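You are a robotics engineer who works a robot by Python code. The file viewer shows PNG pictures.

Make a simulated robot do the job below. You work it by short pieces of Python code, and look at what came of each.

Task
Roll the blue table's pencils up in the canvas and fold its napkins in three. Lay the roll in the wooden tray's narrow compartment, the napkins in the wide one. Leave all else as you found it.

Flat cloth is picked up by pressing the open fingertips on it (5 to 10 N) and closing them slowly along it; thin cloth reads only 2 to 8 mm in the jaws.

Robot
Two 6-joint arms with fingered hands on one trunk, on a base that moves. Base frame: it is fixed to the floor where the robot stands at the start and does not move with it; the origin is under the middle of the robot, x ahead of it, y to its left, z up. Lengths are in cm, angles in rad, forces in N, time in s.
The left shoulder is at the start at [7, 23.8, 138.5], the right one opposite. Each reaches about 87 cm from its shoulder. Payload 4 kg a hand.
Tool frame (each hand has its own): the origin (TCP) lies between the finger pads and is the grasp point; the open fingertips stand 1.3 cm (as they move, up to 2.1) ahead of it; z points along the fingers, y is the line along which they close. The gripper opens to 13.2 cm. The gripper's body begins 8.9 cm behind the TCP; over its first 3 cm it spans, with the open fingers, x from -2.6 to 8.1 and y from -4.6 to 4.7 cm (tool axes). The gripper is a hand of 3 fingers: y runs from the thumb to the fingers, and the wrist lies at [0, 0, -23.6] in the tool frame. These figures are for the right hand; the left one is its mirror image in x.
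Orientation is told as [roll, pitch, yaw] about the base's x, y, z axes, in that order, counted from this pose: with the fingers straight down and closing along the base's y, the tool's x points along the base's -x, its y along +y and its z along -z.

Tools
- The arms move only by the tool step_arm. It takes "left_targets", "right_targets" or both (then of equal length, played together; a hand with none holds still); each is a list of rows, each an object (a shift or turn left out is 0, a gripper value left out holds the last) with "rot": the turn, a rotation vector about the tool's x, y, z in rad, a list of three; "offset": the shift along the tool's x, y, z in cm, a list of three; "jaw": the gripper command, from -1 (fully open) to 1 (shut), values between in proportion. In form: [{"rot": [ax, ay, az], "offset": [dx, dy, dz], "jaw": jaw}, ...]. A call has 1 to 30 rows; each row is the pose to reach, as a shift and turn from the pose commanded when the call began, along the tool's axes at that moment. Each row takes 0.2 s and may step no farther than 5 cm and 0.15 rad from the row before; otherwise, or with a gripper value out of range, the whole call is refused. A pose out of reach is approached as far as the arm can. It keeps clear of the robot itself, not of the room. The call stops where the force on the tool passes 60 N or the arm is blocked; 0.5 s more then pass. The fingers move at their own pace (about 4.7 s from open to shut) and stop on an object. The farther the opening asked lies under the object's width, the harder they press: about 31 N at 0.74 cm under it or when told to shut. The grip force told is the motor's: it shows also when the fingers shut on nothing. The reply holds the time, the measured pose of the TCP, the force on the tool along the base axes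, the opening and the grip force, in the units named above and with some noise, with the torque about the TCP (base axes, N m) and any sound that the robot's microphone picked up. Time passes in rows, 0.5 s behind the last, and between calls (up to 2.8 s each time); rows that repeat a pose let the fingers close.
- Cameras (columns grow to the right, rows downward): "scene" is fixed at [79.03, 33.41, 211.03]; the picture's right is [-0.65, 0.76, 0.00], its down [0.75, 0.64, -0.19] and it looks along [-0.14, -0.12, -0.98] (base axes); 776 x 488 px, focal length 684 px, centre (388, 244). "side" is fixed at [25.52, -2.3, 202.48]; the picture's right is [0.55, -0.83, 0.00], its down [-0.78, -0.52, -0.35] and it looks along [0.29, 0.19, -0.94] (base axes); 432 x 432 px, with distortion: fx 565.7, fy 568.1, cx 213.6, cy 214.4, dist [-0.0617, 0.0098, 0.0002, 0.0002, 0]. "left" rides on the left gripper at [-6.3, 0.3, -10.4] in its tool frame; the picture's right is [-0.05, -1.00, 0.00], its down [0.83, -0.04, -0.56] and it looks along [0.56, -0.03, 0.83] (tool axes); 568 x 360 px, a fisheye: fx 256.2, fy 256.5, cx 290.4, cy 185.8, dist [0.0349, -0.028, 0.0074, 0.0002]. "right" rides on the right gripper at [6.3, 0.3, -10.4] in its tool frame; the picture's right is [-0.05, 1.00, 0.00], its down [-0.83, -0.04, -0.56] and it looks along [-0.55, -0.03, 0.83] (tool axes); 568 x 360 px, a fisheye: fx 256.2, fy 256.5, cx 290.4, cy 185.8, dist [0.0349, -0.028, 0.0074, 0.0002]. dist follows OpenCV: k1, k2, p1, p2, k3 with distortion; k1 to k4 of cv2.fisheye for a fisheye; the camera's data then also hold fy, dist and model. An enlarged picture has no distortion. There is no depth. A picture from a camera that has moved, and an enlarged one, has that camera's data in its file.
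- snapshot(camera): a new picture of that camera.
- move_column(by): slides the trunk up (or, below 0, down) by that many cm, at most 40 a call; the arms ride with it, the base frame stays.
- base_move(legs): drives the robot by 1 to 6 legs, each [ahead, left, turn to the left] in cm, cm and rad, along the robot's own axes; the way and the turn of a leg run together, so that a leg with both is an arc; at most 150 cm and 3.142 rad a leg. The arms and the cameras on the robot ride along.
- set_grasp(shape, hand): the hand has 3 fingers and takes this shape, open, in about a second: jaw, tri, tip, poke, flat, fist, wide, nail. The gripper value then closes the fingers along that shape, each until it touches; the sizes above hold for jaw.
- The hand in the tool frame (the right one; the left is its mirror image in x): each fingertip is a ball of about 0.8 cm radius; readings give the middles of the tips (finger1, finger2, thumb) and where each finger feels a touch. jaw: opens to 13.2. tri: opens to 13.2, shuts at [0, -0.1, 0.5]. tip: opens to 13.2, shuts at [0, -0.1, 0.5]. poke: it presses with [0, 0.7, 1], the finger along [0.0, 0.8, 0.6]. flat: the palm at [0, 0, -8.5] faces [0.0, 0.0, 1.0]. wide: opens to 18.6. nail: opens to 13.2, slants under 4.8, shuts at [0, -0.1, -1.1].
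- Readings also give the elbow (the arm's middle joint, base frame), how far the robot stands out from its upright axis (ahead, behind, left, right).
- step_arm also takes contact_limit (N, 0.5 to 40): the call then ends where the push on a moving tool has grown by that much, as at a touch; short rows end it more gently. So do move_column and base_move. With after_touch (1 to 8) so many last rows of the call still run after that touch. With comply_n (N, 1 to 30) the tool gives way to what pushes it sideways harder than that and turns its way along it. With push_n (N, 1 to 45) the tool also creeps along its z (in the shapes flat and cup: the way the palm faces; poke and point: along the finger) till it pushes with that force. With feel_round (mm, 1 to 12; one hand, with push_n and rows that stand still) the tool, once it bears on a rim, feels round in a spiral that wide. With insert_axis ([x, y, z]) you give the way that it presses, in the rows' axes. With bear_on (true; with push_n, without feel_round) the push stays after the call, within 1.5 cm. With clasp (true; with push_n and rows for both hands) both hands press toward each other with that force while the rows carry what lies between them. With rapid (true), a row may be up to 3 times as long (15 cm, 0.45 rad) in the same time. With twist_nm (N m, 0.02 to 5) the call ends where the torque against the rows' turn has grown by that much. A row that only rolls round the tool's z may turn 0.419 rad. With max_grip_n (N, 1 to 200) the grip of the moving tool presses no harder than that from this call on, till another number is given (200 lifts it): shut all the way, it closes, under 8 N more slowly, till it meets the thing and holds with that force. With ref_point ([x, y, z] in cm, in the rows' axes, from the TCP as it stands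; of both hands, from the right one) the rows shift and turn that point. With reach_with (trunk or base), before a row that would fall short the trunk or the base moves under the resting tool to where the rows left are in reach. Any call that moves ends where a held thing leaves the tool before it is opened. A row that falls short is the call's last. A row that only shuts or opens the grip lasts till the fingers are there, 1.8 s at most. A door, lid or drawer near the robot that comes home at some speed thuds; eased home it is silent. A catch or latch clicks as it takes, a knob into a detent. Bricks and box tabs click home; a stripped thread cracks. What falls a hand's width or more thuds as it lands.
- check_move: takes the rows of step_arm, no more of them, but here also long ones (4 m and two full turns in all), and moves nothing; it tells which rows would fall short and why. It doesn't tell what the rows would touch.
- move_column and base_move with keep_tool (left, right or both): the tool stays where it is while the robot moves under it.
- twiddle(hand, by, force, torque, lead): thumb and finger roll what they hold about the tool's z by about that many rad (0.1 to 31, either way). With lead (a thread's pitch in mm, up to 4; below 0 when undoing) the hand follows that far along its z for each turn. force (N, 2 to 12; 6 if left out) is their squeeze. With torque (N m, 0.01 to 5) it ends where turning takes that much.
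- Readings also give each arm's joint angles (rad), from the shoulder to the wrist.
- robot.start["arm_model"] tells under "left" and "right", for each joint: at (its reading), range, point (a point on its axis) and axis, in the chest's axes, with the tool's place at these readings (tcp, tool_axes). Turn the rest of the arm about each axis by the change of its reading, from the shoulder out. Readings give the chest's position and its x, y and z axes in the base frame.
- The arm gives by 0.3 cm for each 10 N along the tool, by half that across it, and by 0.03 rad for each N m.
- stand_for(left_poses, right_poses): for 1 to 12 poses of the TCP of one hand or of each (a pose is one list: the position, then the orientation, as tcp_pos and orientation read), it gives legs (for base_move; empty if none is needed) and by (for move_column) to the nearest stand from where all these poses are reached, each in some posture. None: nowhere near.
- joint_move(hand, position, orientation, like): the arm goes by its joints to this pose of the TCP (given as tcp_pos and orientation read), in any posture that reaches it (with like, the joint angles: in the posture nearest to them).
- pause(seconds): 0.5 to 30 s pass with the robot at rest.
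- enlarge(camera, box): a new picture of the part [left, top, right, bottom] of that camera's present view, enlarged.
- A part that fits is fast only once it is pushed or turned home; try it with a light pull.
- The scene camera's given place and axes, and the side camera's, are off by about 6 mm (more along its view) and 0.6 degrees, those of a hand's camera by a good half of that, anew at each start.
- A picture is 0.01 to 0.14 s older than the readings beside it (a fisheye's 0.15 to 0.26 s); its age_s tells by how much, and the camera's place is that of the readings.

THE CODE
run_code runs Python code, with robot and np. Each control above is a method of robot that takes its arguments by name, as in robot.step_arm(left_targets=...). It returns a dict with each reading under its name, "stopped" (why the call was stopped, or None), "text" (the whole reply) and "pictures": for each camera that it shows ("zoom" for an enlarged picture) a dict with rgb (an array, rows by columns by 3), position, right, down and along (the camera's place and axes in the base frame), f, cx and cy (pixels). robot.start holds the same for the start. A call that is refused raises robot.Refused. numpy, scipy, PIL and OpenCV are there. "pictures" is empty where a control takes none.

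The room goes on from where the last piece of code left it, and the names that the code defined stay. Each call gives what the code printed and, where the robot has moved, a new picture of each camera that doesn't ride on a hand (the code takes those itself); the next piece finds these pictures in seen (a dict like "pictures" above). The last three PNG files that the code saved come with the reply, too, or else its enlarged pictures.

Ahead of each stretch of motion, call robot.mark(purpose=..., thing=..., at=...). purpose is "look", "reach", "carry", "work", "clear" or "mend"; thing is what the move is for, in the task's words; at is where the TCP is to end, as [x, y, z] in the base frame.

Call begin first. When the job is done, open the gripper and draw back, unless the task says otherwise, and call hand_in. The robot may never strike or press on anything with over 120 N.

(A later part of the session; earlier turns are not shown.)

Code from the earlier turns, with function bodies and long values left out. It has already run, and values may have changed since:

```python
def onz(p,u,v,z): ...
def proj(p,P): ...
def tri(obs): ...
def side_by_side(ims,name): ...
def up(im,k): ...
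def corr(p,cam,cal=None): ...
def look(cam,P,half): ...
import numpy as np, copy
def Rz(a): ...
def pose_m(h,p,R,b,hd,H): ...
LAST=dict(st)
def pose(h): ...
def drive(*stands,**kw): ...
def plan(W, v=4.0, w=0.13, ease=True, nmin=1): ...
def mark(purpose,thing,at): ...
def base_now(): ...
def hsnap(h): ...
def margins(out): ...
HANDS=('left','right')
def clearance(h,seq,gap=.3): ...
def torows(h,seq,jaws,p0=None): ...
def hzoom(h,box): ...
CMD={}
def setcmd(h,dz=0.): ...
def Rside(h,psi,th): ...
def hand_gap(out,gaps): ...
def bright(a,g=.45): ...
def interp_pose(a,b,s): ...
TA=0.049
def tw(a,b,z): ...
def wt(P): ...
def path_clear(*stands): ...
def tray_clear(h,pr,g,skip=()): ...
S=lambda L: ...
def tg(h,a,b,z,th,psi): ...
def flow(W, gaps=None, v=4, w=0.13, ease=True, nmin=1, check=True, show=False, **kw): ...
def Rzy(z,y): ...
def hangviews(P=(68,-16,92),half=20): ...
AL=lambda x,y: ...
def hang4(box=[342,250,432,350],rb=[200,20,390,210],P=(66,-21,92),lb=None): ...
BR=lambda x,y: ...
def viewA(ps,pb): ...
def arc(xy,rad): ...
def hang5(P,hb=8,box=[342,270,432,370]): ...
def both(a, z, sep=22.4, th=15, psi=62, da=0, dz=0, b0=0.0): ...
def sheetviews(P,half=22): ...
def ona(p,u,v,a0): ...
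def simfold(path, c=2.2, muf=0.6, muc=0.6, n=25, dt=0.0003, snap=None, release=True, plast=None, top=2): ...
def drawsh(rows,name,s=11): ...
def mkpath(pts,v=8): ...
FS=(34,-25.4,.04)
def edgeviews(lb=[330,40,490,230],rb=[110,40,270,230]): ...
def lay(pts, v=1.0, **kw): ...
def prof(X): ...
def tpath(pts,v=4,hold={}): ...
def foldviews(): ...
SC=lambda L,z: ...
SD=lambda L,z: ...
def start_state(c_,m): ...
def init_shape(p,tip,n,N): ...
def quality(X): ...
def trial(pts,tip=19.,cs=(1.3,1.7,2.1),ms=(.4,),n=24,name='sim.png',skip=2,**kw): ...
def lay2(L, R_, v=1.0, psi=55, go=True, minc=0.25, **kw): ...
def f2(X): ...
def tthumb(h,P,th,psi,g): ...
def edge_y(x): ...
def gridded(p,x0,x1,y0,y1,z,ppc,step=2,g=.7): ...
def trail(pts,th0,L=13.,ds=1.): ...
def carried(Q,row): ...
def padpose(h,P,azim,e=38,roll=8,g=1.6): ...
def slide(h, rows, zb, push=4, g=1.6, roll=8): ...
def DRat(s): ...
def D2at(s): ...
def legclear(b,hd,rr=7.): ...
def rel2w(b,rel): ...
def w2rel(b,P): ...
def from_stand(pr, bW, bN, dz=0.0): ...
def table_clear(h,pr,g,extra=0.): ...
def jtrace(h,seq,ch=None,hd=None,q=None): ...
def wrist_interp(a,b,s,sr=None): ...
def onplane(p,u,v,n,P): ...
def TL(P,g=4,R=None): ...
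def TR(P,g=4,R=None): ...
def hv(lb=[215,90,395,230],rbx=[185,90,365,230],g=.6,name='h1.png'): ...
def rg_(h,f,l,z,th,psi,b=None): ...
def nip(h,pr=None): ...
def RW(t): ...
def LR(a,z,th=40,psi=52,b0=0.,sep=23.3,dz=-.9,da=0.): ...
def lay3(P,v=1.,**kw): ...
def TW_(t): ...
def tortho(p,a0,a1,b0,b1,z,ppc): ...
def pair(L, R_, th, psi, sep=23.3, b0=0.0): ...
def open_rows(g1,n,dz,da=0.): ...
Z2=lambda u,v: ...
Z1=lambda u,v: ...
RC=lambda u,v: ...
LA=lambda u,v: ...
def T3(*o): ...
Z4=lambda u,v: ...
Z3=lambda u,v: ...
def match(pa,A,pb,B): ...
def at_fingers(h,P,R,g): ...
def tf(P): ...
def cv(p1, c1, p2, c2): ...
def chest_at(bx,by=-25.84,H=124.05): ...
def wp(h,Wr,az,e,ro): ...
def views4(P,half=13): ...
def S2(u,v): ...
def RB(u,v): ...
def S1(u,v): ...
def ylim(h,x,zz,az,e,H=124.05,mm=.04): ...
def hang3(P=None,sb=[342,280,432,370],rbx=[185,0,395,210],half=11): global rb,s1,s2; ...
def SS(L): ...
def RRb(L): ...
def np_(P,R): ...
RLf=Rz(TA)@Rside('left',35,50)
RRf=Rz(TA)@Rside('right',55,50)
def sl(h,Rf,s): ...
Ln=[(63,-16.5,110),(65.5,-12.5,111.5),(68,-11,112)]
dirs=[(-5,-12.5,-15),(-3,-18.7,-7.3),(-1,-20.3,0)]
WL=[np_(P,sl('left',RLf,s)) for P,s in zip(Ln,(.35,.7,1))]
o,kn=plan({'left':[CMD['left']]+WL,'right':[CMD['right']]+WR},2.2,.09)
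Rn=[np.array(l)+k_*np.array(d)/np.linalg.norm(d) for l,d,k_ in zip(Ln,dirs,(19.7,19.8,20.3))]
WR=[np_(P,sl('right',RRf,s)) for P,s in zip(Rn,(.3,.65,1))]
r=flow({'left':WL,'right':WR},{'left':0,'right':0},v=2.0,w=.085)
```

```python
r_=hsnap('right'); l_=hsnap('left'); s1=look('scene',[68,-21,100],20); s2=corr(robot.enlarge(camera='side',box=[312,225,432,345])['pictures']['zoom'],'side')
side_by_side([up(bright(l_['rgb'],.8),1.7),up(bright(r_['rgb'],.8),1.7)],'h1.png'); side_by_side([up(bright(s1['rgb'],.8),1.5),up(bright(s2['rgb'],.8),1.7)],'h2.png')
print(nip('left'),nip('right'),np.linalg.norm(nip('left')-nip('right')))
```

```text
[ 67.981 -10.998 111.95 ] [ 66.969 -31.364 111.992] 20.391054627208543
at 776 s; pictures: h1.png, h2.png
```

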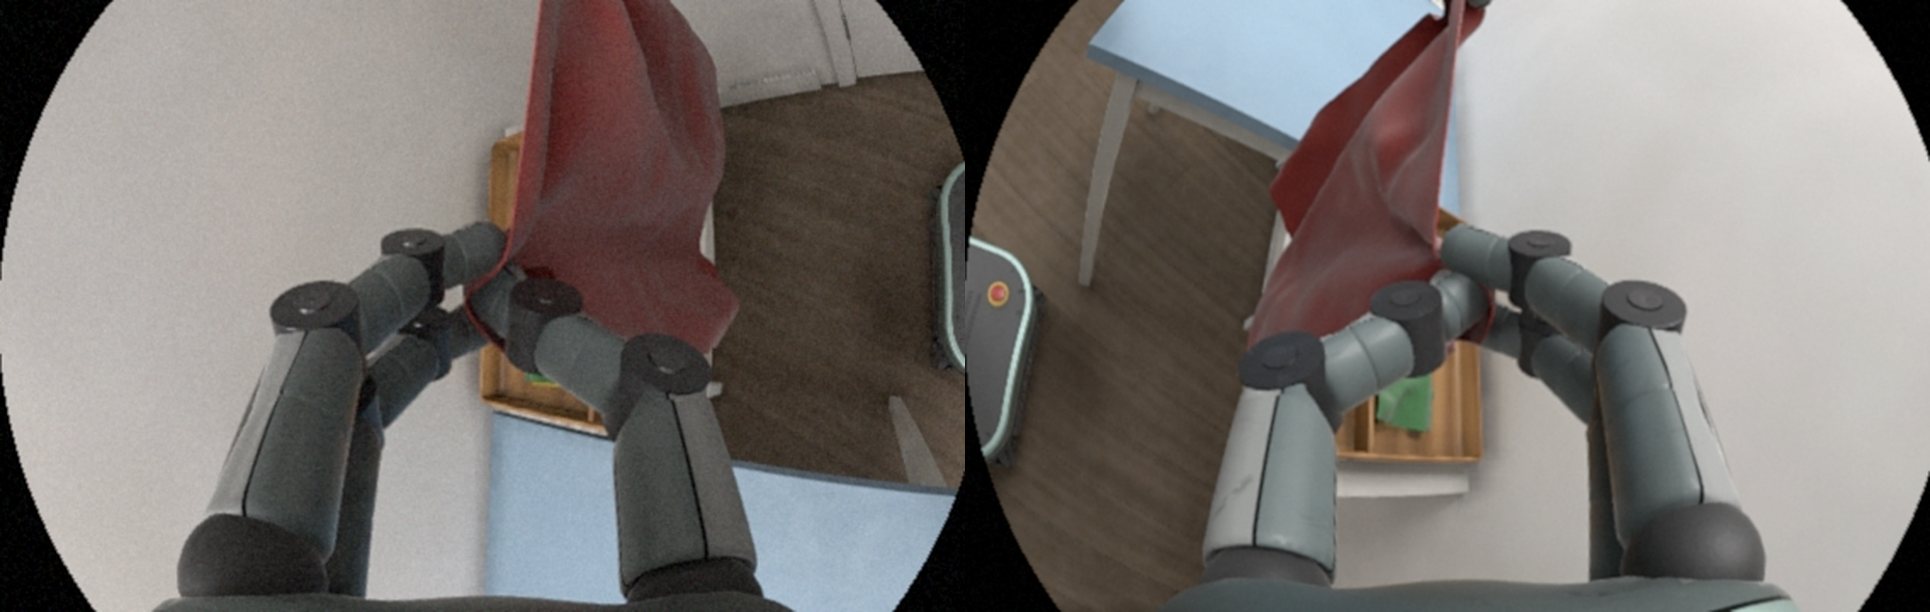

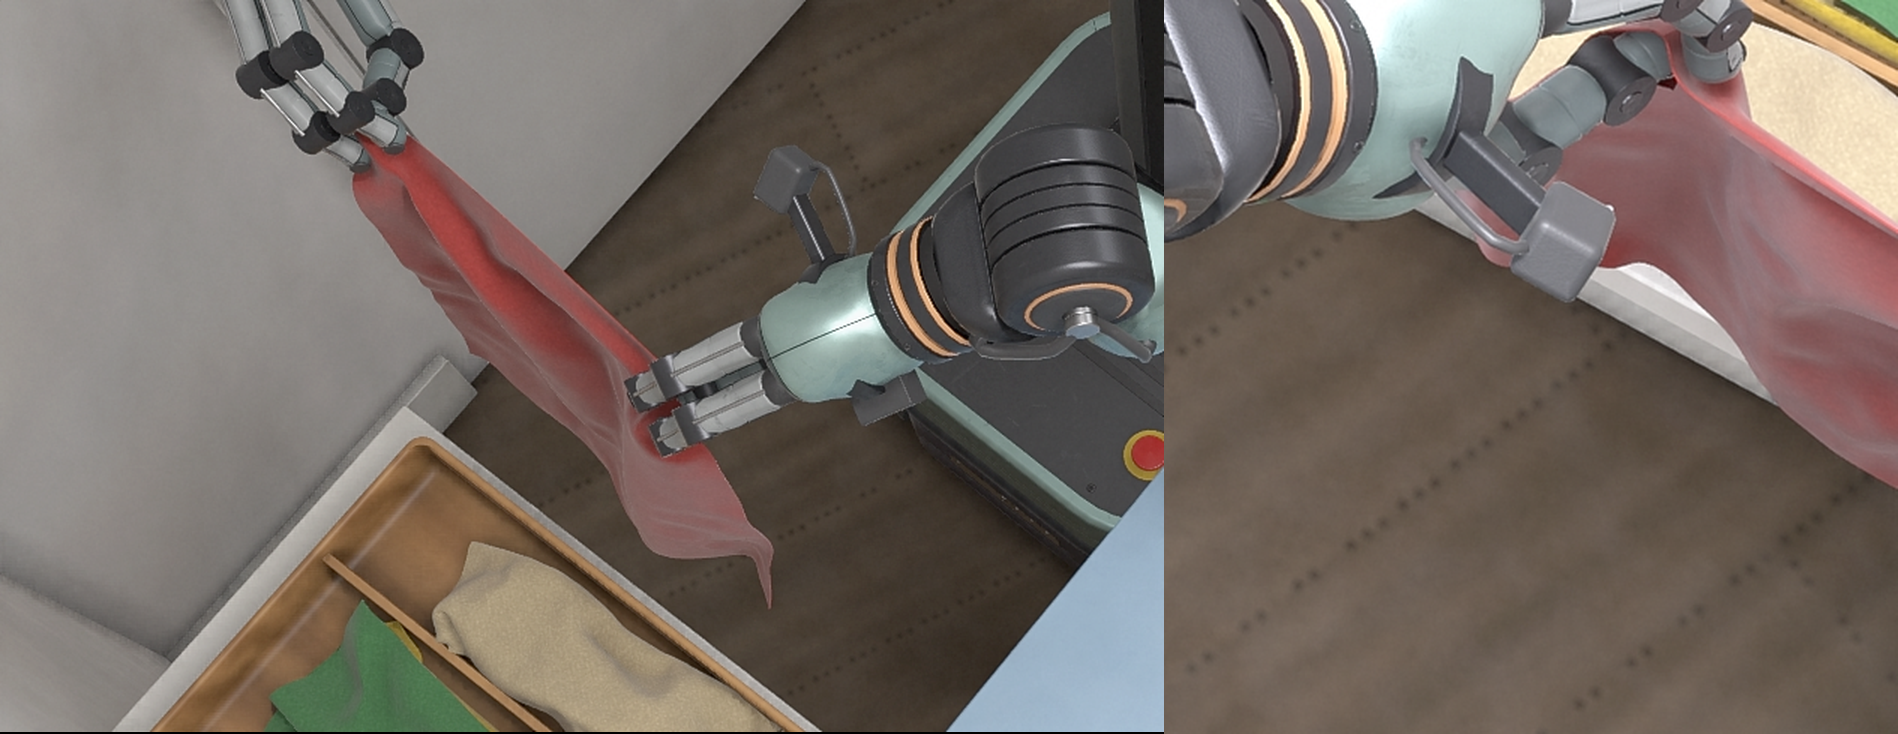

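```python
print(FS)
for psiL,psiR in [(20,45),(12,42),(25,50)]:
    print(psiL,psiR)
    for a,zz,th in [(19,31.4,48),(22,28,45),(15,21,45),(15.5,16,35),(21.5,10,25),(21.5,9,15),(15.5,4,12),(14,3.5,12)]:
        L=tg('left',a,9.8,zz,th,psiL); R_=tg('right',a,-11.4,zz,th,psiR)
        print('  ',a,zz,th,round(pose_m('left',*L,(33.9,-25.6),.022,124.05),2),round(pose_m('right',*R_,(33.9,-25.6),.022,124.05),2),tray_clear('left',L,0.),tray_clear('right',R_,0.),clearance('left',[L])[0,2].round(1),clearance('right',[R_])[0,2].round(1))
```

```text
(34, -25.4, 0.04)
20 45
   19 31.4 48 0.26 0.13 (6.46, 'wall', 1) (6.24, 'wall', 7) 6.6 6.3
   22 28 45 0.34 0.15 (3.47, 'wall', 1) (3.0, 'wall', 7) 3.6 3.1
   15 21 45 0.3 0.04 (10.47, 'wall', 1) (10.0, 'wall', 7) 10.7 10.1
   15.5 16 35 0.29 0.06 (9.58, 'wall', 3) (8.73, 'wall', 7) 9.8 8.8
   21.5 10 25 0.3 0.15 (2.65, 'wall', 3) (2.02, 'wall', 7) 2.9 2.1
   21.5 9 15 0.32 0.18 (1.78, 'wall', 3) (1.39, 'wall', 7) 2.0 1.5
   15.5 4 12 0.27 0.12 (2.74, 'floor', 9) (2.05, 'rend', 32) 7.8 7.3
   14 3.5 12 0.27 0.11 (2.2, 'div', 35) (1.74, 'rend', 32) 9.3 8.8
12 42
   19 31.4 48 0.2 0.09 (6.56, 'wall', 1) (6.29, 'wall', 5) 6.7 6.4
   22 28 45 0.24 0.12 (3.56, 'wall', 1) (3.15, 'wall', 7) 3.7 3.3
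   15 21 45 0.13 -0.0 (10.56, 'wall', 1) (10.15, 'wall', 7) 10.7 10.3
   15.5 16 35 0.15 0.03 (9.77, 'wall', 3) (8.85, 'wall', 7) 10.0 9.0
   21.5 10 25 0.21 0.13 (2.79, 'wall', 3) (2.11, 'wall', 7) 3.0 2.2
   21.5 9 15 0.25 0.16 (1.86, 'wall', 3) (1.45, 'wall', 7) 2.1 1.5
   15.5 4 12 0.19 0.1 (2.71, 'floor', 9) (2.18, 'rend', 32) 7.8 7.4
   14 3.5 12 0.18 0.08 (2.21, 'floor', 9) (1.86, 'rend', 32) 9.3 8.9
25 50
   19 31.4 48 0.32 0.18 (6.41, 'wall', 1) (5.97, 'wall', 7) 6.6 6.1
   22 28 45 0.38 0.2 (3.42, 'wall', 1) (2.75, 'wall', 7) 3.6 2.9
   15 21 45 0.4 0.1 (10.42, 'wall', 1) (9.75, 'wall', 7) 10.6 9.9
   15.5 16 35 0.37 0.12 (9.44, 'wall', 3) (8.52, 'wall', 7) 9.7 8.6
   21.5 10 25 0.35 0.19 (2.54, 'wall', 3) (1.87, 'wall', 7) 2.8 2.0
   21.5 9 15 0.35 0.21 (1.71, 'wall', 3) (1.3, 'wall', 7) 1.9 1.4
   15.5 4 12 0.32 0.16 (2.69, 'floor', 1) (1.84, 'rend', 32) 7.7 7.3
   14 3.5 12 0.32 0.14 (2.14, 'div', 35) (1.44, 'rend', 11) 9.2 8.8
at 776 s; pictures: none, as the robot has not moved
```

```python
FS2=(33.9,-25.5,0.03)
BL,BR=9.7,-11.3
Lw=from_stand(tg('left',19.5,BL,32.2,50,20),FS2,base_now()); Rw=from_stand(tg('right',19.5,BR,32.2,50,47),FS2,base_now())
o,kn=plan({'left':[CMD['left'],Lw],'right':[CMD['right'],Rw]},1.8,.06); print(len(o['left']),margins(o))
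print([round(float(np.linalg.norm(nip('left',a)-nip('right',b_))),1) for a,b_ in zip(o['left'],o['right'])])
mark('carry','red napkin',Rw[0])
r=flow({'left':[Lw],'right':[Rw]},{'left':0,'right':0},v=1.8,w=.06); print(r['left_fingertips'],r['right_fingertips'],np.linalg.norm(nip('left')-nip('right')))
print(path_clear(FS2))
```

```text
9 {'left': (0.1, 0, 0.01, [0.62, 0.1, 0.0, 2.1, 0.45, -1.8, 0.15]), 'right': (0.13, 8, 0.02, [0.62, -0.11, 0.0, 1.88, 0.73, -1.64, 0.01])}
[20.3, 20.4, 20.5, 20.6, 20.7, 20.8, 20.9, 21.0, 21.0]
9 rows {'left': (0.1, 0, 0.01), 'right': (0.13, 8, 0.02)}
left None tcp [78.88, -7.0, 112.95] gap 0.0 grip 30.6 tips [[79.2, -8.3, 113.1], [79.7, -6.0, 112.5], [79.0, -7.0, 113.0]] F [1.7, -2.0, -1.7]
right None tcp [79.79, -28.41, 112.94] gap 0.25 grip 31.8 tips [[79.4, -27.4, 113.6], [81.0, -28.9, 112.6], [79.7, -28.5, 113.0]] F [-1.2, 0.4, -0.8]
[[-1.23, 0.31, 0.54], [1.22, 0.16, 0.54], [0.02, 0.06, 0.04]] [[1.19, 0.26, 0.33], [-1.15, 0.51, 0.38], [-0.01, -0.03, -0.12]] 20.99893389453626
3.7
at 779 s; pictures: scene, side
```

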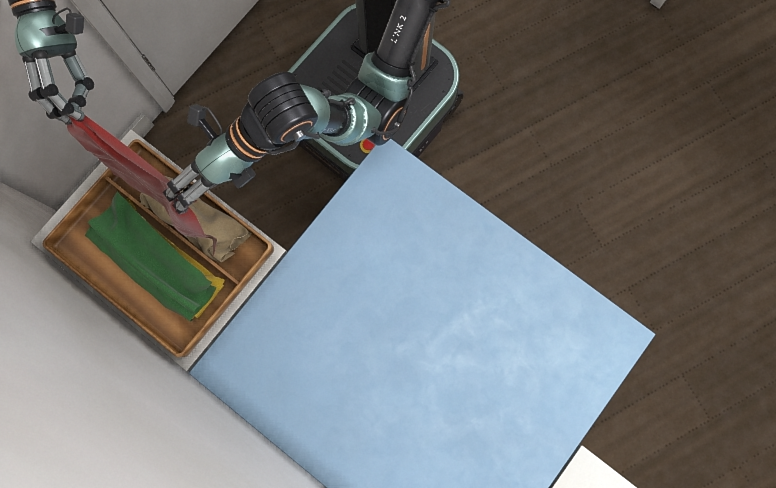

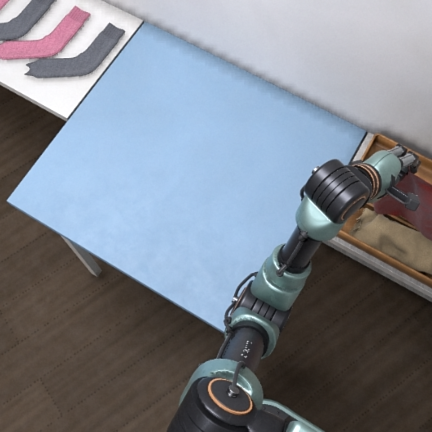

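```python
r_=hsnap('right'); l_=hsnap('left'); s1=look('scene',[80,-17,100],18); s2=corr(robot.enlarge(camera='side',box=[342,150,432,240])['pictures']['zoom'],'side')
side_by_side([up(bright(l_['rgb'][:,120:440],.8),2.6),up(bright(r_['rgb'][:,130:450],.8),2.6)],'h1.png'); side_by_side([up(bright(s1['rgb'],.8),1.5),up(bright(s2['rgb'],.8),1.7)],'h2.png')
```

```text
at 782 s; pictures: h1.png, h2.png
```

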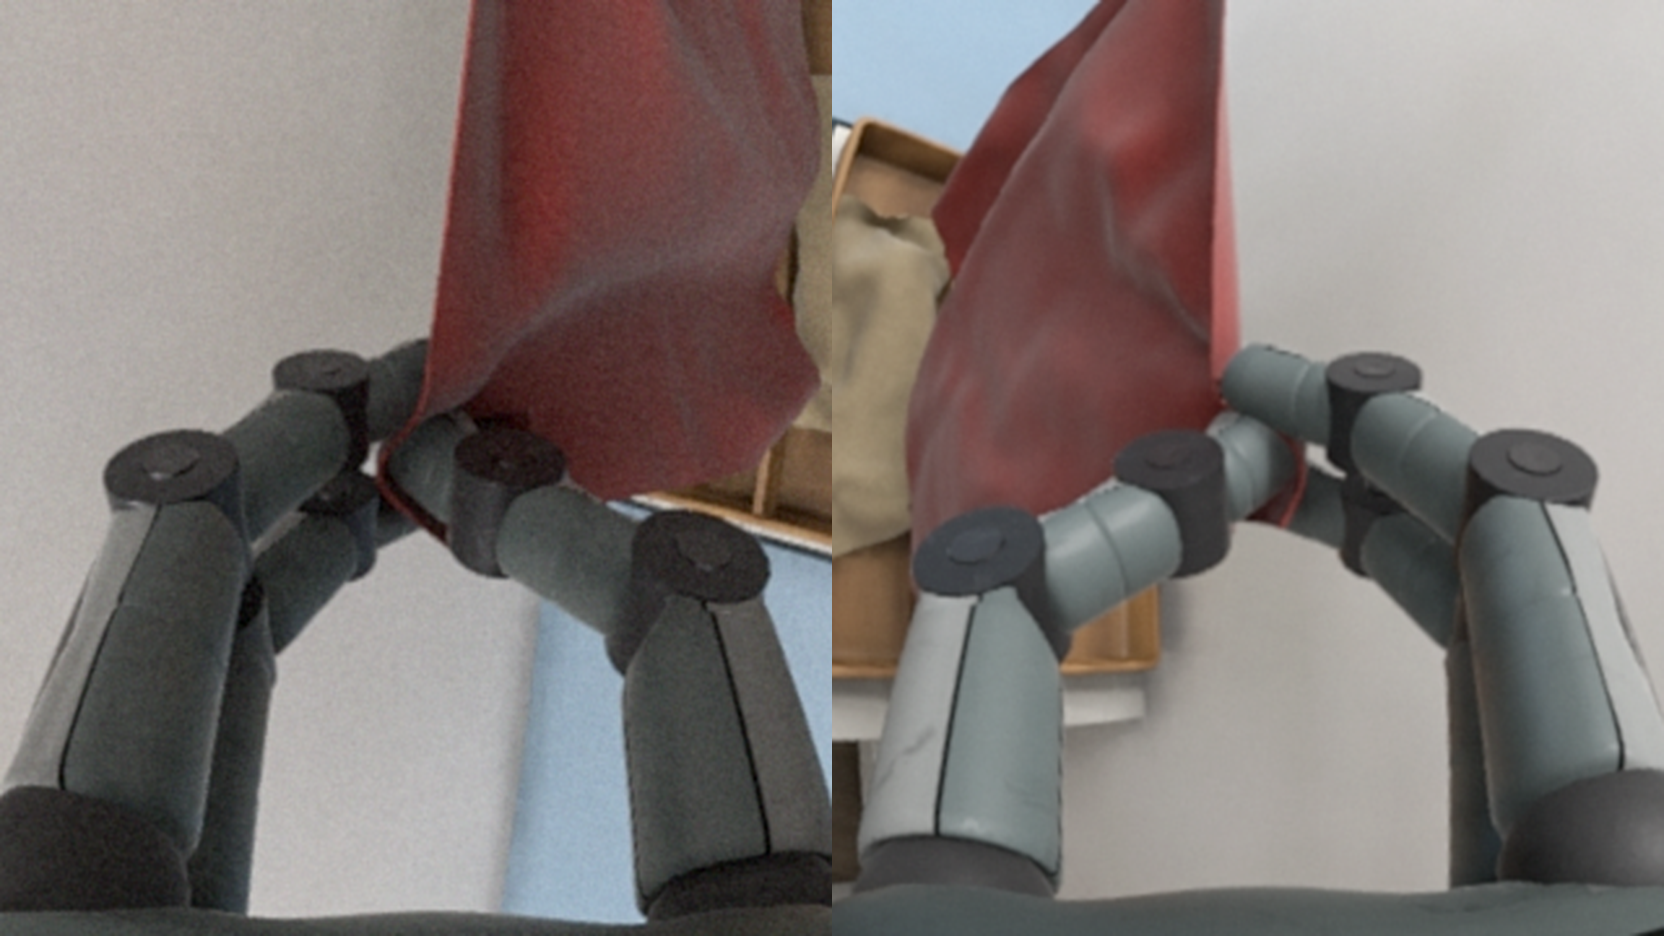

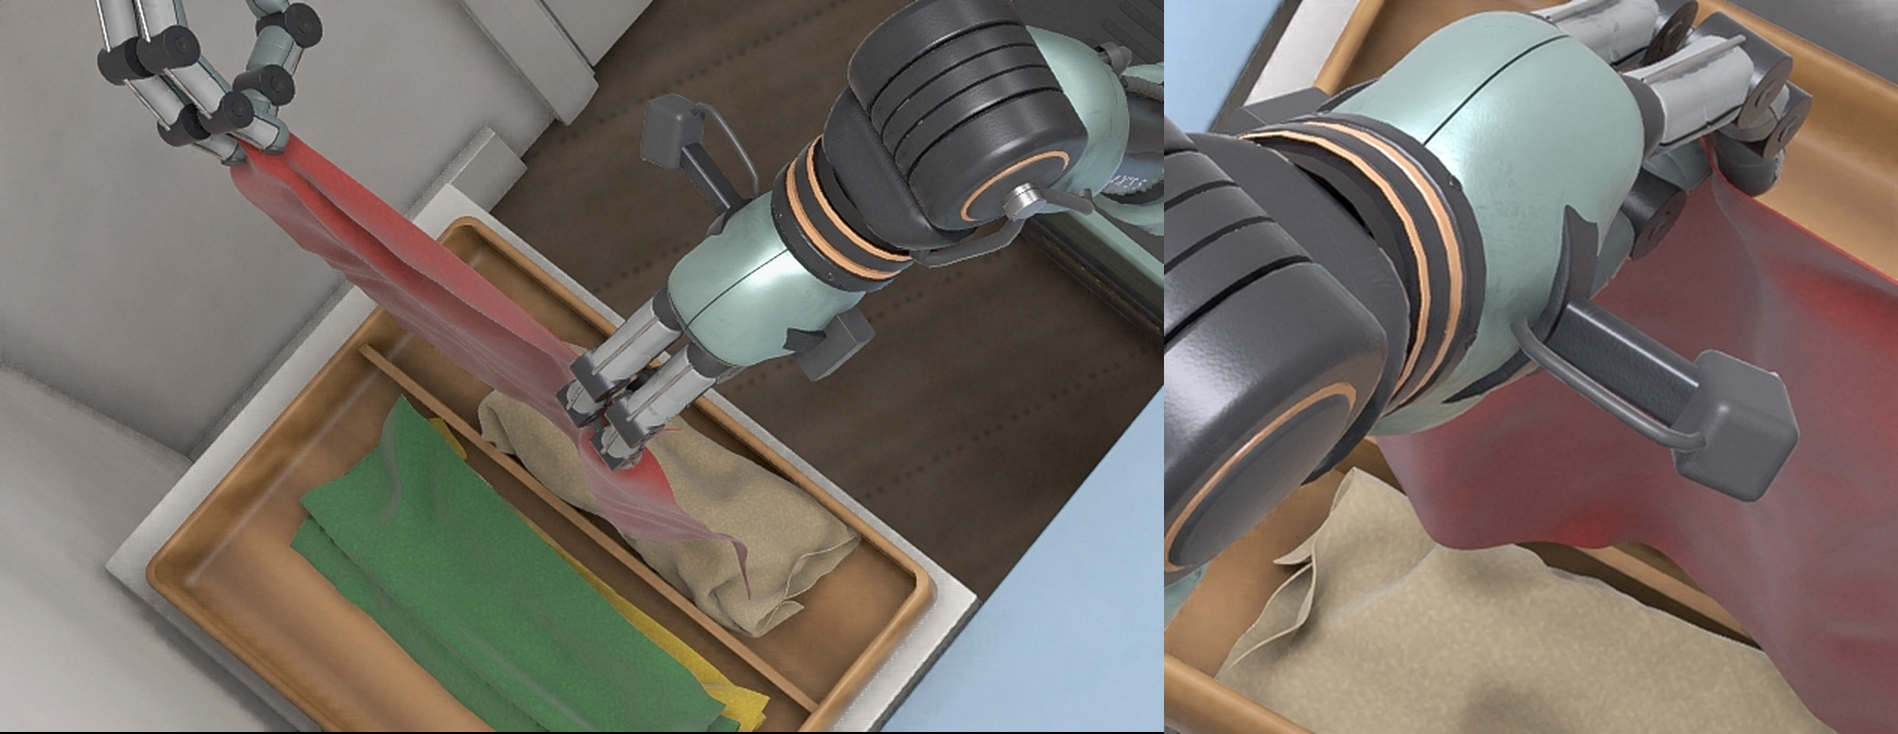

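```python
mark('carry','red napkin',tg('right',19.5,BR,32.2,50,47)[0])
r=drive(FS2); setcmd('left'); setcmd('right'); print(wt(nip('left')),wt(nip('right')),r['left_fingertips'],r['right_fingertips'])
```

```text
l [94.06, -6.29, 113.0] [0.904, -0.225, -1.798] F [-0.7, -1.3, -0.5] gap 0.0 grip 30.8
r [95.09, -27.69, 112.97] [1.052, 0.49, -0.838] F [-1.1, 1.7, -0.6] gap 0.25 grip 31.4
base [33.68, -25.68, 0.025] chest [34.09, -25.59, 124.05]
[[19.33  9.35 32.16]] [[ 19.24 -11.64  32.2 ]] [[-1.18, 0.33, 0.56], [1.21, 0.19, 0.62], [0.07, 0.21, 0.11]] [[1.19, 0.26, 0.33], [-1.15, 0.51, 0.38], [-0.01, -0.03, -0.12]]
at 784 s; pictures: scene, side
```

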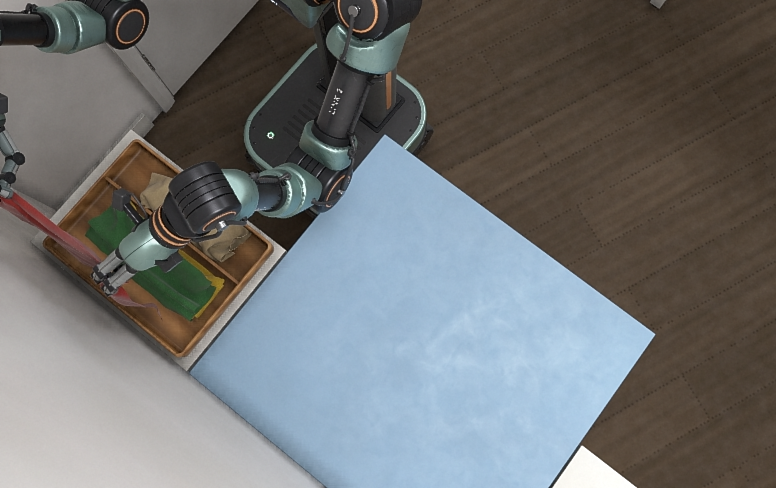

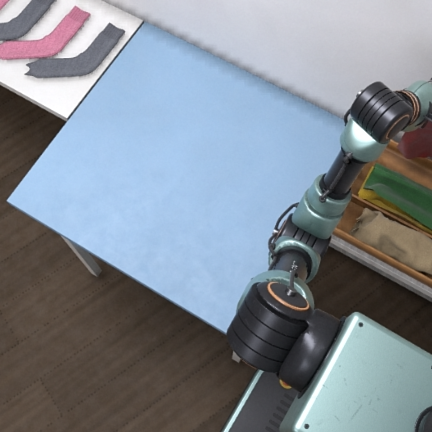

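```python
r_=hsnap('right'); l_=hsnap('left'); s1=look('scene',tw(19,0,14),18); s2=corr(robot.enlarge(camera='side',box=[342,110,432,200])['pictures']['zoom'],'side')
side_by_side([up(bright(l_['rgb'][:,150:470],.7),2.8),up(bright(r_['rgb'][:,100:420],.7),2.8)],'h1.png'); side_by_side([up(bright(s1['rgb'],.8),1.5),up(bright(s2['rgb'],.8),1.7)],'h2.png')
```

```text
at 785 s; pictures: h1.png, h2.png
```

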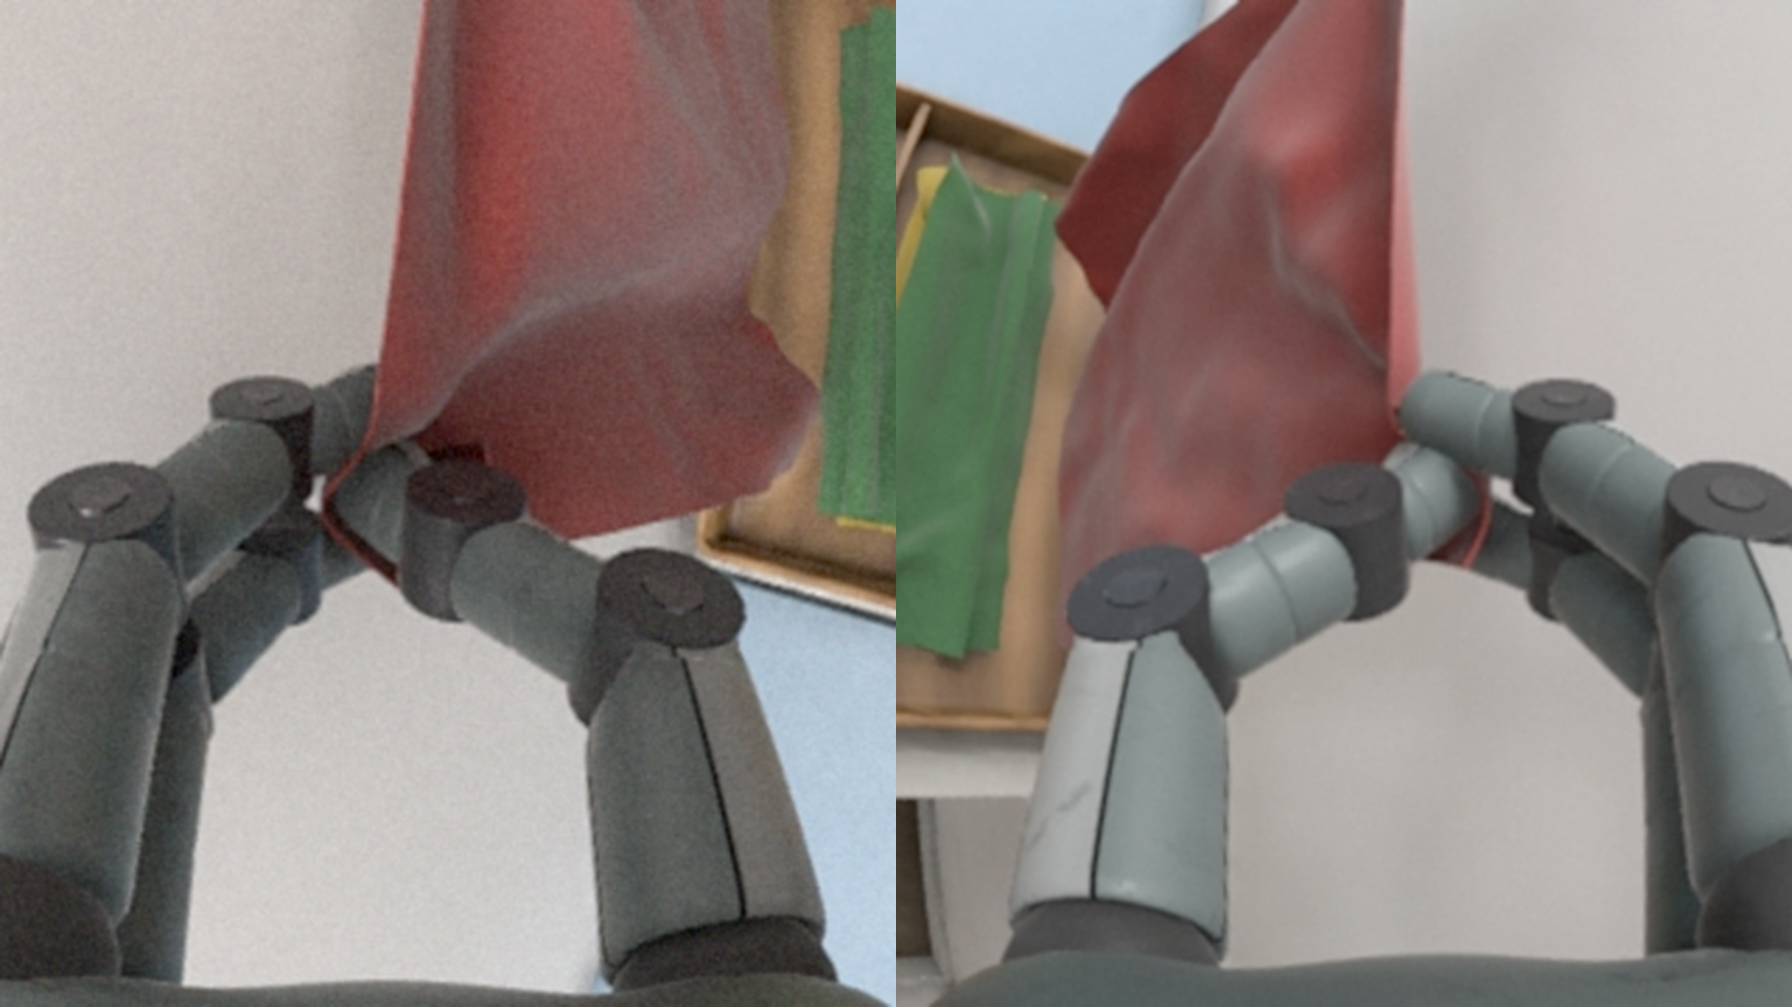

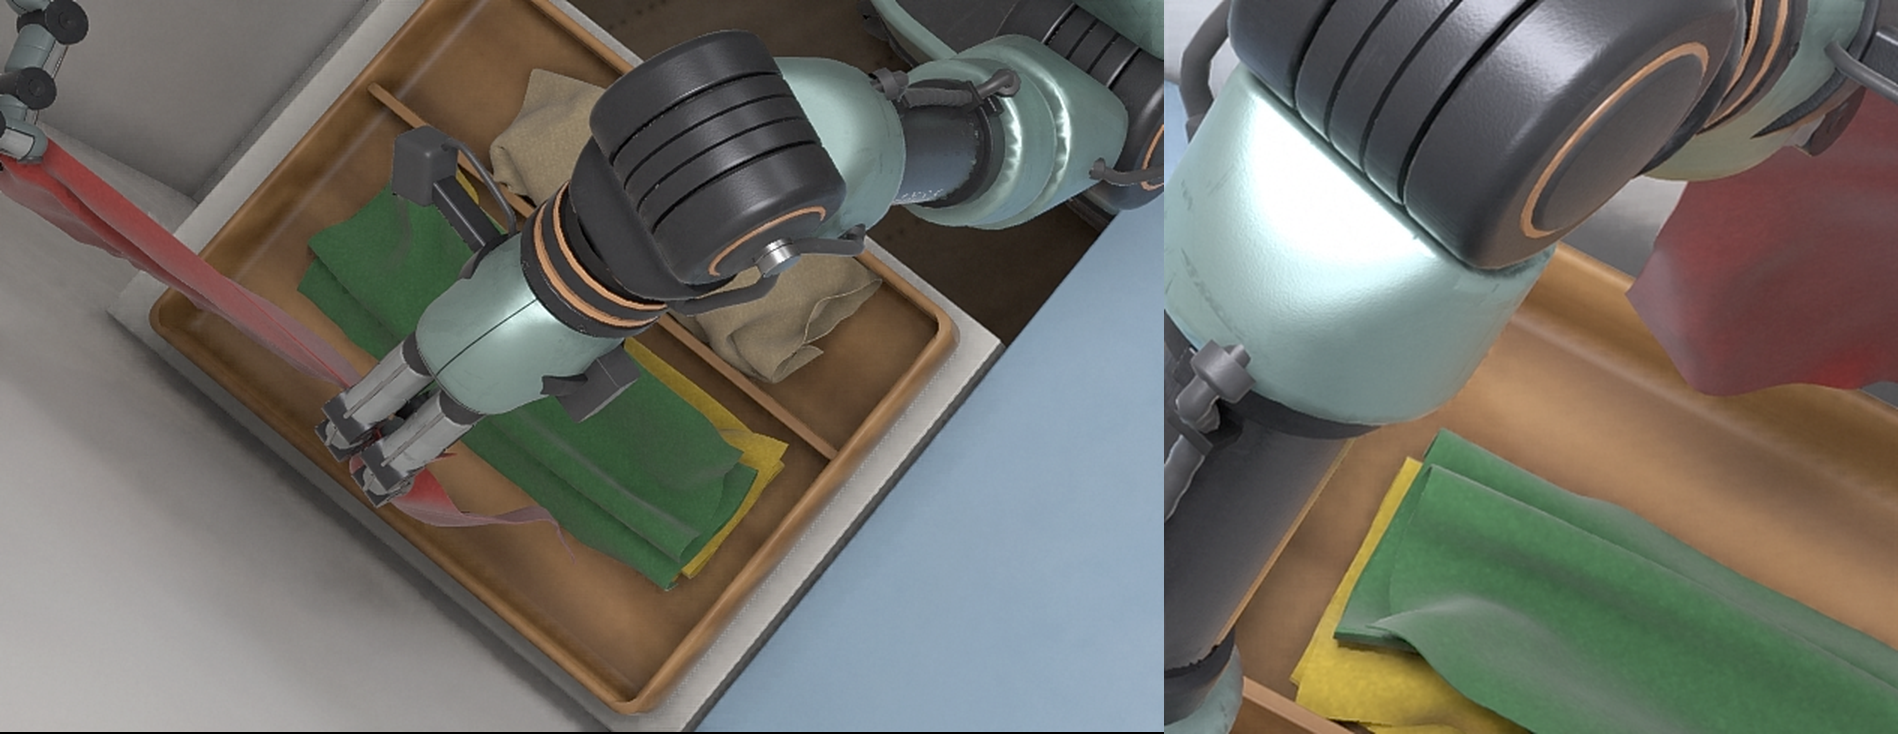

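```python
lz=hzoom('left',[330,0,500,200]); rz=hzoom('right',[120,60,260,260]); s1=look('scene',tw(20,0,8),16); s2=corr(robot.enlarge(camera='side',box=[382,120,432,170])['pictures']['zoom'],'side')
side_by_side([up(bright(lz['rgb'],.65),1.8),up(bright(rz['rgb'],.65),1.8)],'h1.png'); side_by_side([up(bright(s1['rgb'],.8),1.5),up(bright(s2['rgb'],.8),1.7)],'h2.png'); print(lz['rgb'].shape,rz['rgb'].shape)
```

```text
(568, 568, 3) (568, 568, 3)
at 788 s; pictures: h2.png
```

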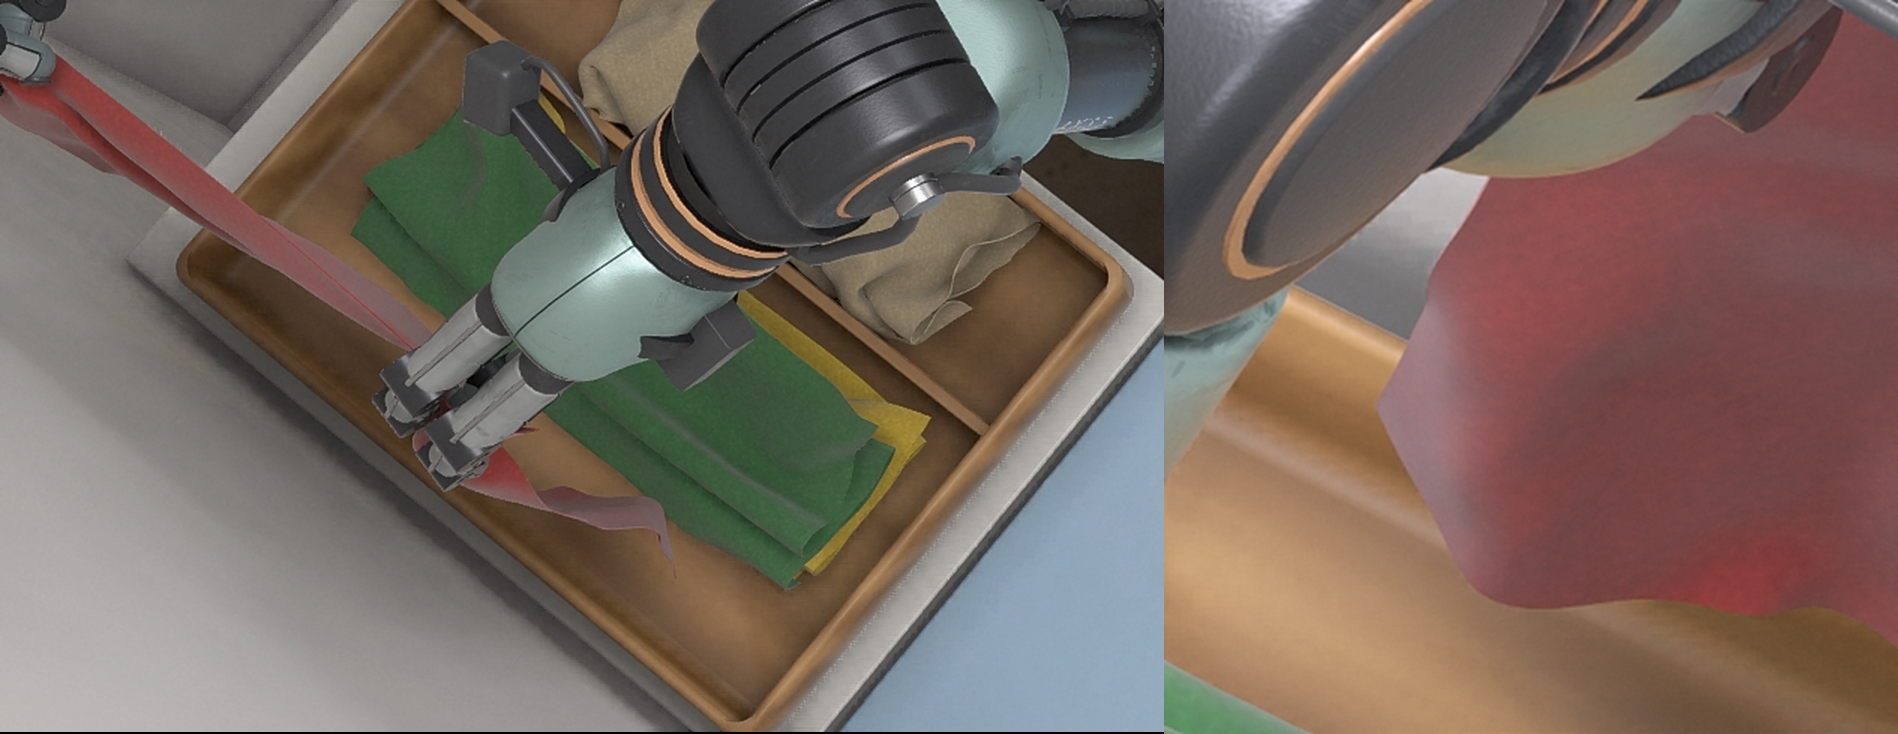

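```python
side_by_side([up(bright(lz['rgb'],.65),1.7),up(bright(rz['rgb'],.65),1.7)],'h1.png')
c=tri([(s1,676/1.5,578/1.5),(s2,(1377-1164)/1.7,405/1.7)]); print(wt(c[0]),c[1]); print(proj(lz,c[0])*1.7, proj(rz,c[0])*1.7+[965,0])
```

```text
[[21.75 11.31  8.17]] [0.07, 0.07]
[[304.536 853.791]] [[1464.649  110.945]]
at 788 s; pictures: h1.png
```

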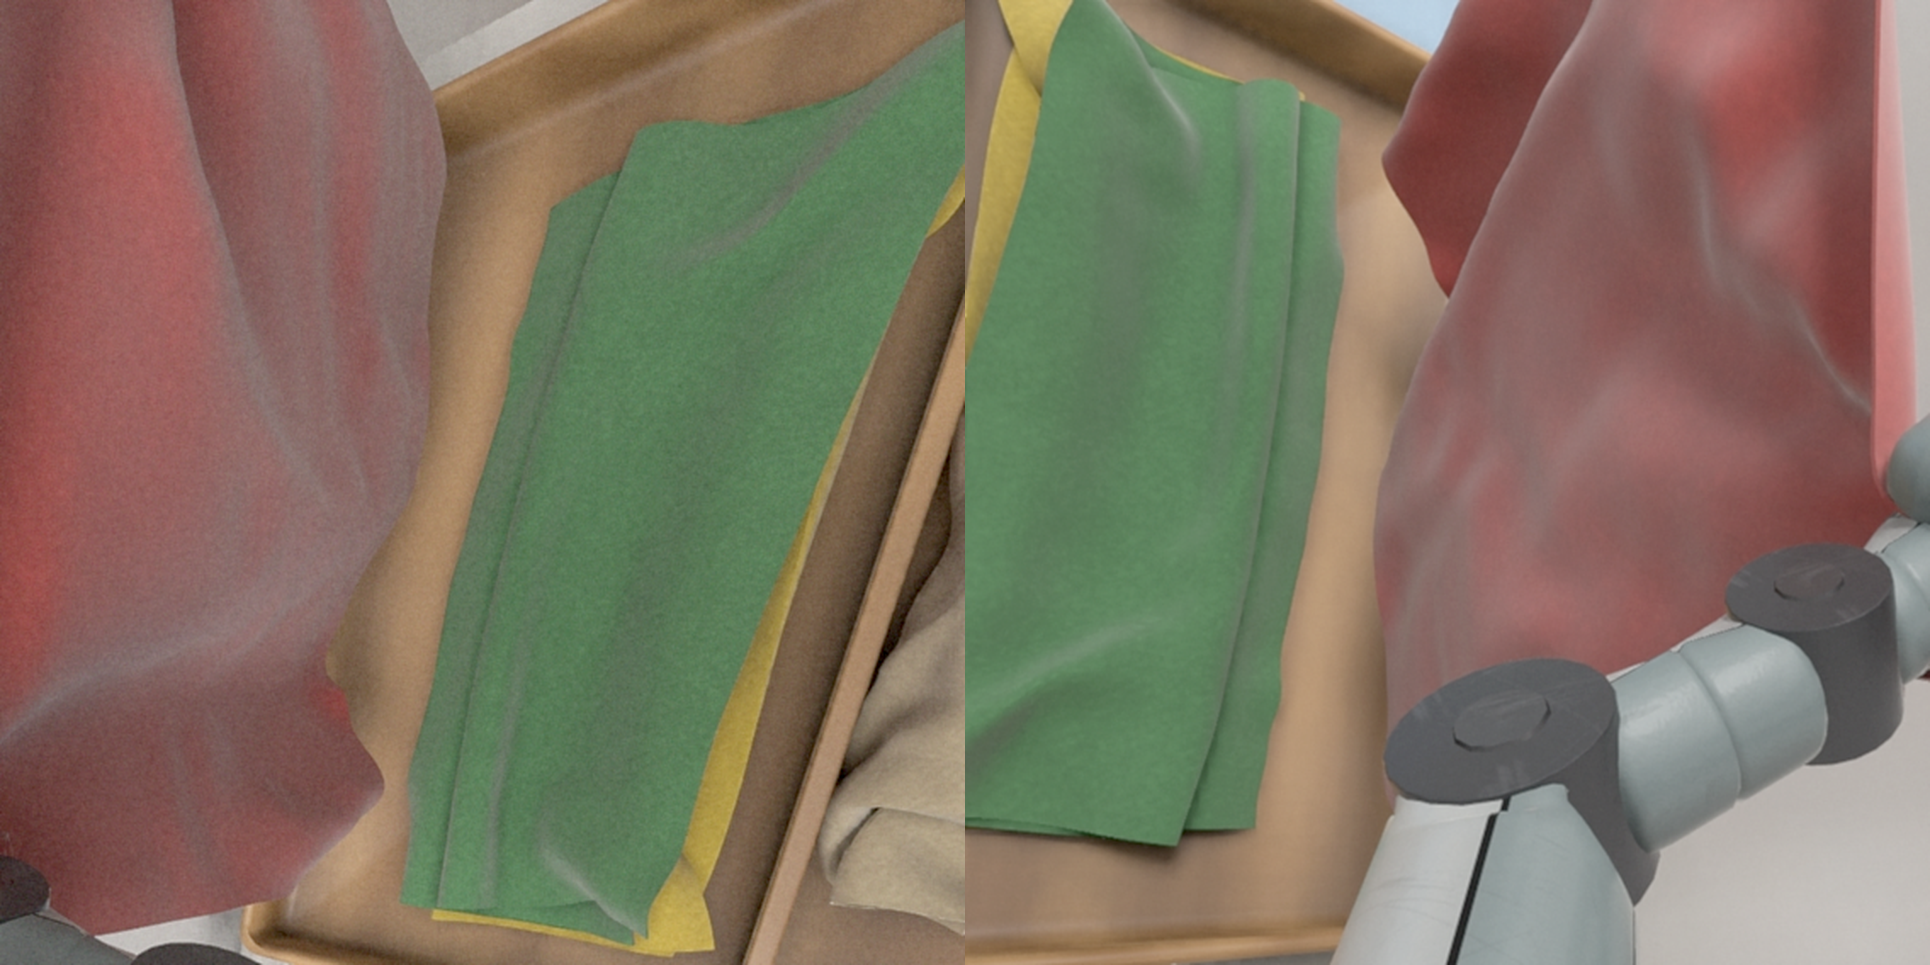

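```python
pts=[(293,893),(310,862),(350,828),(383,790),(352,735),(347,700),(325,660),(350,590),(410,500),(428,400),(430,300),(445,175),(436,100),(405,50),(383,0)]
for zz in (7.5,):
    print([wt(onz(lz,u/1.7,v/1.7,80.6+zz))[0][:2].round(1).tolist() for u,v in pts])
ptsR=[(1420,70),(1382,160),(1420,225),(1448,297),(1410,380),(1376,510),(1385,680),(1392,810)]
print([wt(onz(rz,(u-965)/1.7,v/1.7,88.1))[0][:2].round(1).tolist() for u,v in ptsR])
print(wt(tri([(lz,383/1.7,790/1.7),(rz,(1382-965)/1.7,160/1.7)])[0]))
A=np.array([(1377,405),(1420,490),(1470,585),(1530,607),(1640,599),(1750,615),(1815,607),(1895,640)],float); A=(A-[1164,0])/1.7
print([wt(x[:3])[0].round(1).tolist()+[x[3]] for x in match(s2,A,lz,np.array(pts[:9])/1.7)])
l2=hzoom('left',[330,0,430,60]); l_=hsnap('left'); r2=hzoom('right',[150,150,270,270])
side_by_side([up(bright(l_['rgb'],.65),1.7),up(bright(r2['rgb'],.65),1.3)],'h1.png')
```

```text
[[22.2, 13.1], [21.7, 11.7], [20.5, 10.1], [19.6, 8.5], [21.0, 6.5], [21.4, 5.2], [22.5, 3.6], [22.0, 1.1], [20.5, -1.8], [20.5, -5.0], [21.0, -8.3], [21.3, -12.0], [22.0, -14.4], [23.3, -16.4], [24.3, -18.4]]
[[20.4, 12.6], [19.4, 8.4], [20.8, 6.5], [21.9, 4.2], [20.9, 0.7], [20.2, -4.1], [20.9, -9.5], [21.4, -13.5]]
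[[19.57  8.54  7.27]]
[[20.9, 11.3, 9.6, 0.02], [19.9, 10.1, 9.5, 0.0], [19.2, 8.8, 9.0, 0.0], [20.0, 7.7, 7.8, 0.01], [20.9, 6.4, 7.9, 0.02], [21.6, 4.8, 7.8, 0.02], [22.3, 3.9, 7.6, 0.02], [22.4, 2.6, 7.8, 0.01]]
at 790 s; pictures: h1.png
```

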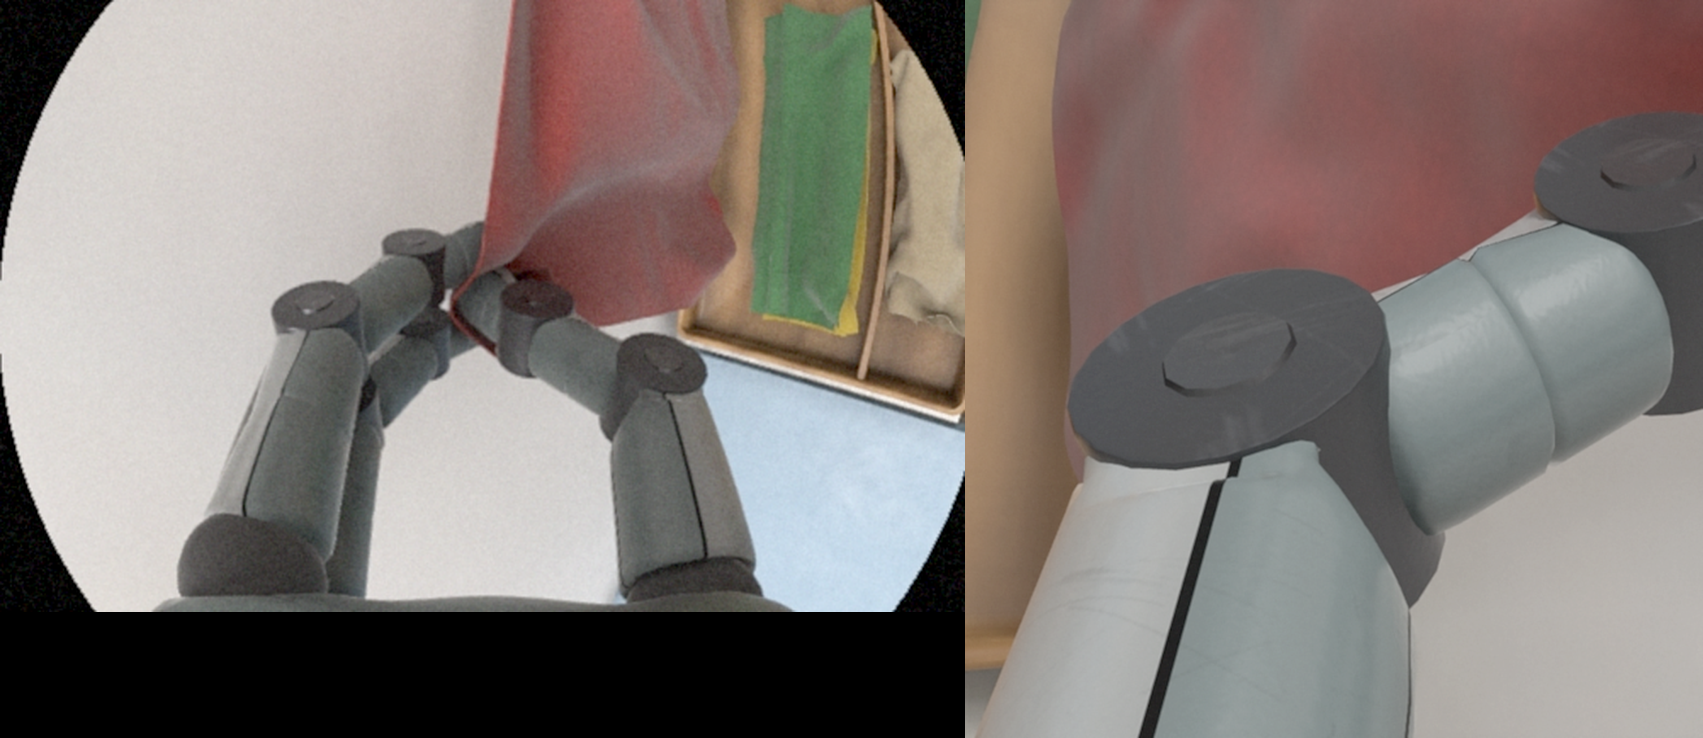

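```python
def RP(a,z,th=45,pl=20,pr=47,b0=-.75,sep=20.9,dz=0.,da=0.):
    return (a-da/2,b0+sep/2,z-dz/2,th,pl),(a+da/2,b0-sep/2,z+dz/2,th,pr)
P=[RP(21.1,28.5,47),RP(21.3,25.6),RP(20.4,24.3),RP(18.6,23.3),RP(16.6,21.9)]
mark('work','red napkin',tg('right',*P[-1][1])[0])
r=lay3(P,v=[1.6,1.1,.8,.9,.9]); print(r['left_fingertips'],r['right_fingertips'])
```

```text
clear {'left': (4.17, 'wall', 1), 'right': (3.6, 'wall', 7)} sep [20.9 20.9 20.9 20.9 20.9] {'left': (0.22, 0, 0.02), 'right': (0.05, 13, 0.02)}
14 rows {'left': (0.22, 0, 0.02), 'right': (0.05, 13, 0.02)}
left None tcp [91.34, -6.0, 102.81] gap 0.0 grip 31.0 tips [[91.7, -7.3, 103.0], [92.1, -5.0, 102.2], [91.5, -6.1, 103.0]] F [-0.7, -1.0, -0.4]
right None tcp [92.47, -27.29, 102.7] gap 0.21 grip 31.2 tips [[92.1, -26.3, 103.3], [93.6, -27.7, 102.3], [92.4, -27.4, 102.7]] F [-0.5, 0.9, -0.5]
[[-1.18, 0.33, 0.56], [1.21, 0.19, 0.62], [-0.1, 0.23, 0.0]] [[1.19, 0.26, 0.33], [-1.15, 0.51, 0.38], [-0.01, -0.03, -0.12]]
at 793 s; pictures: scene, side
```

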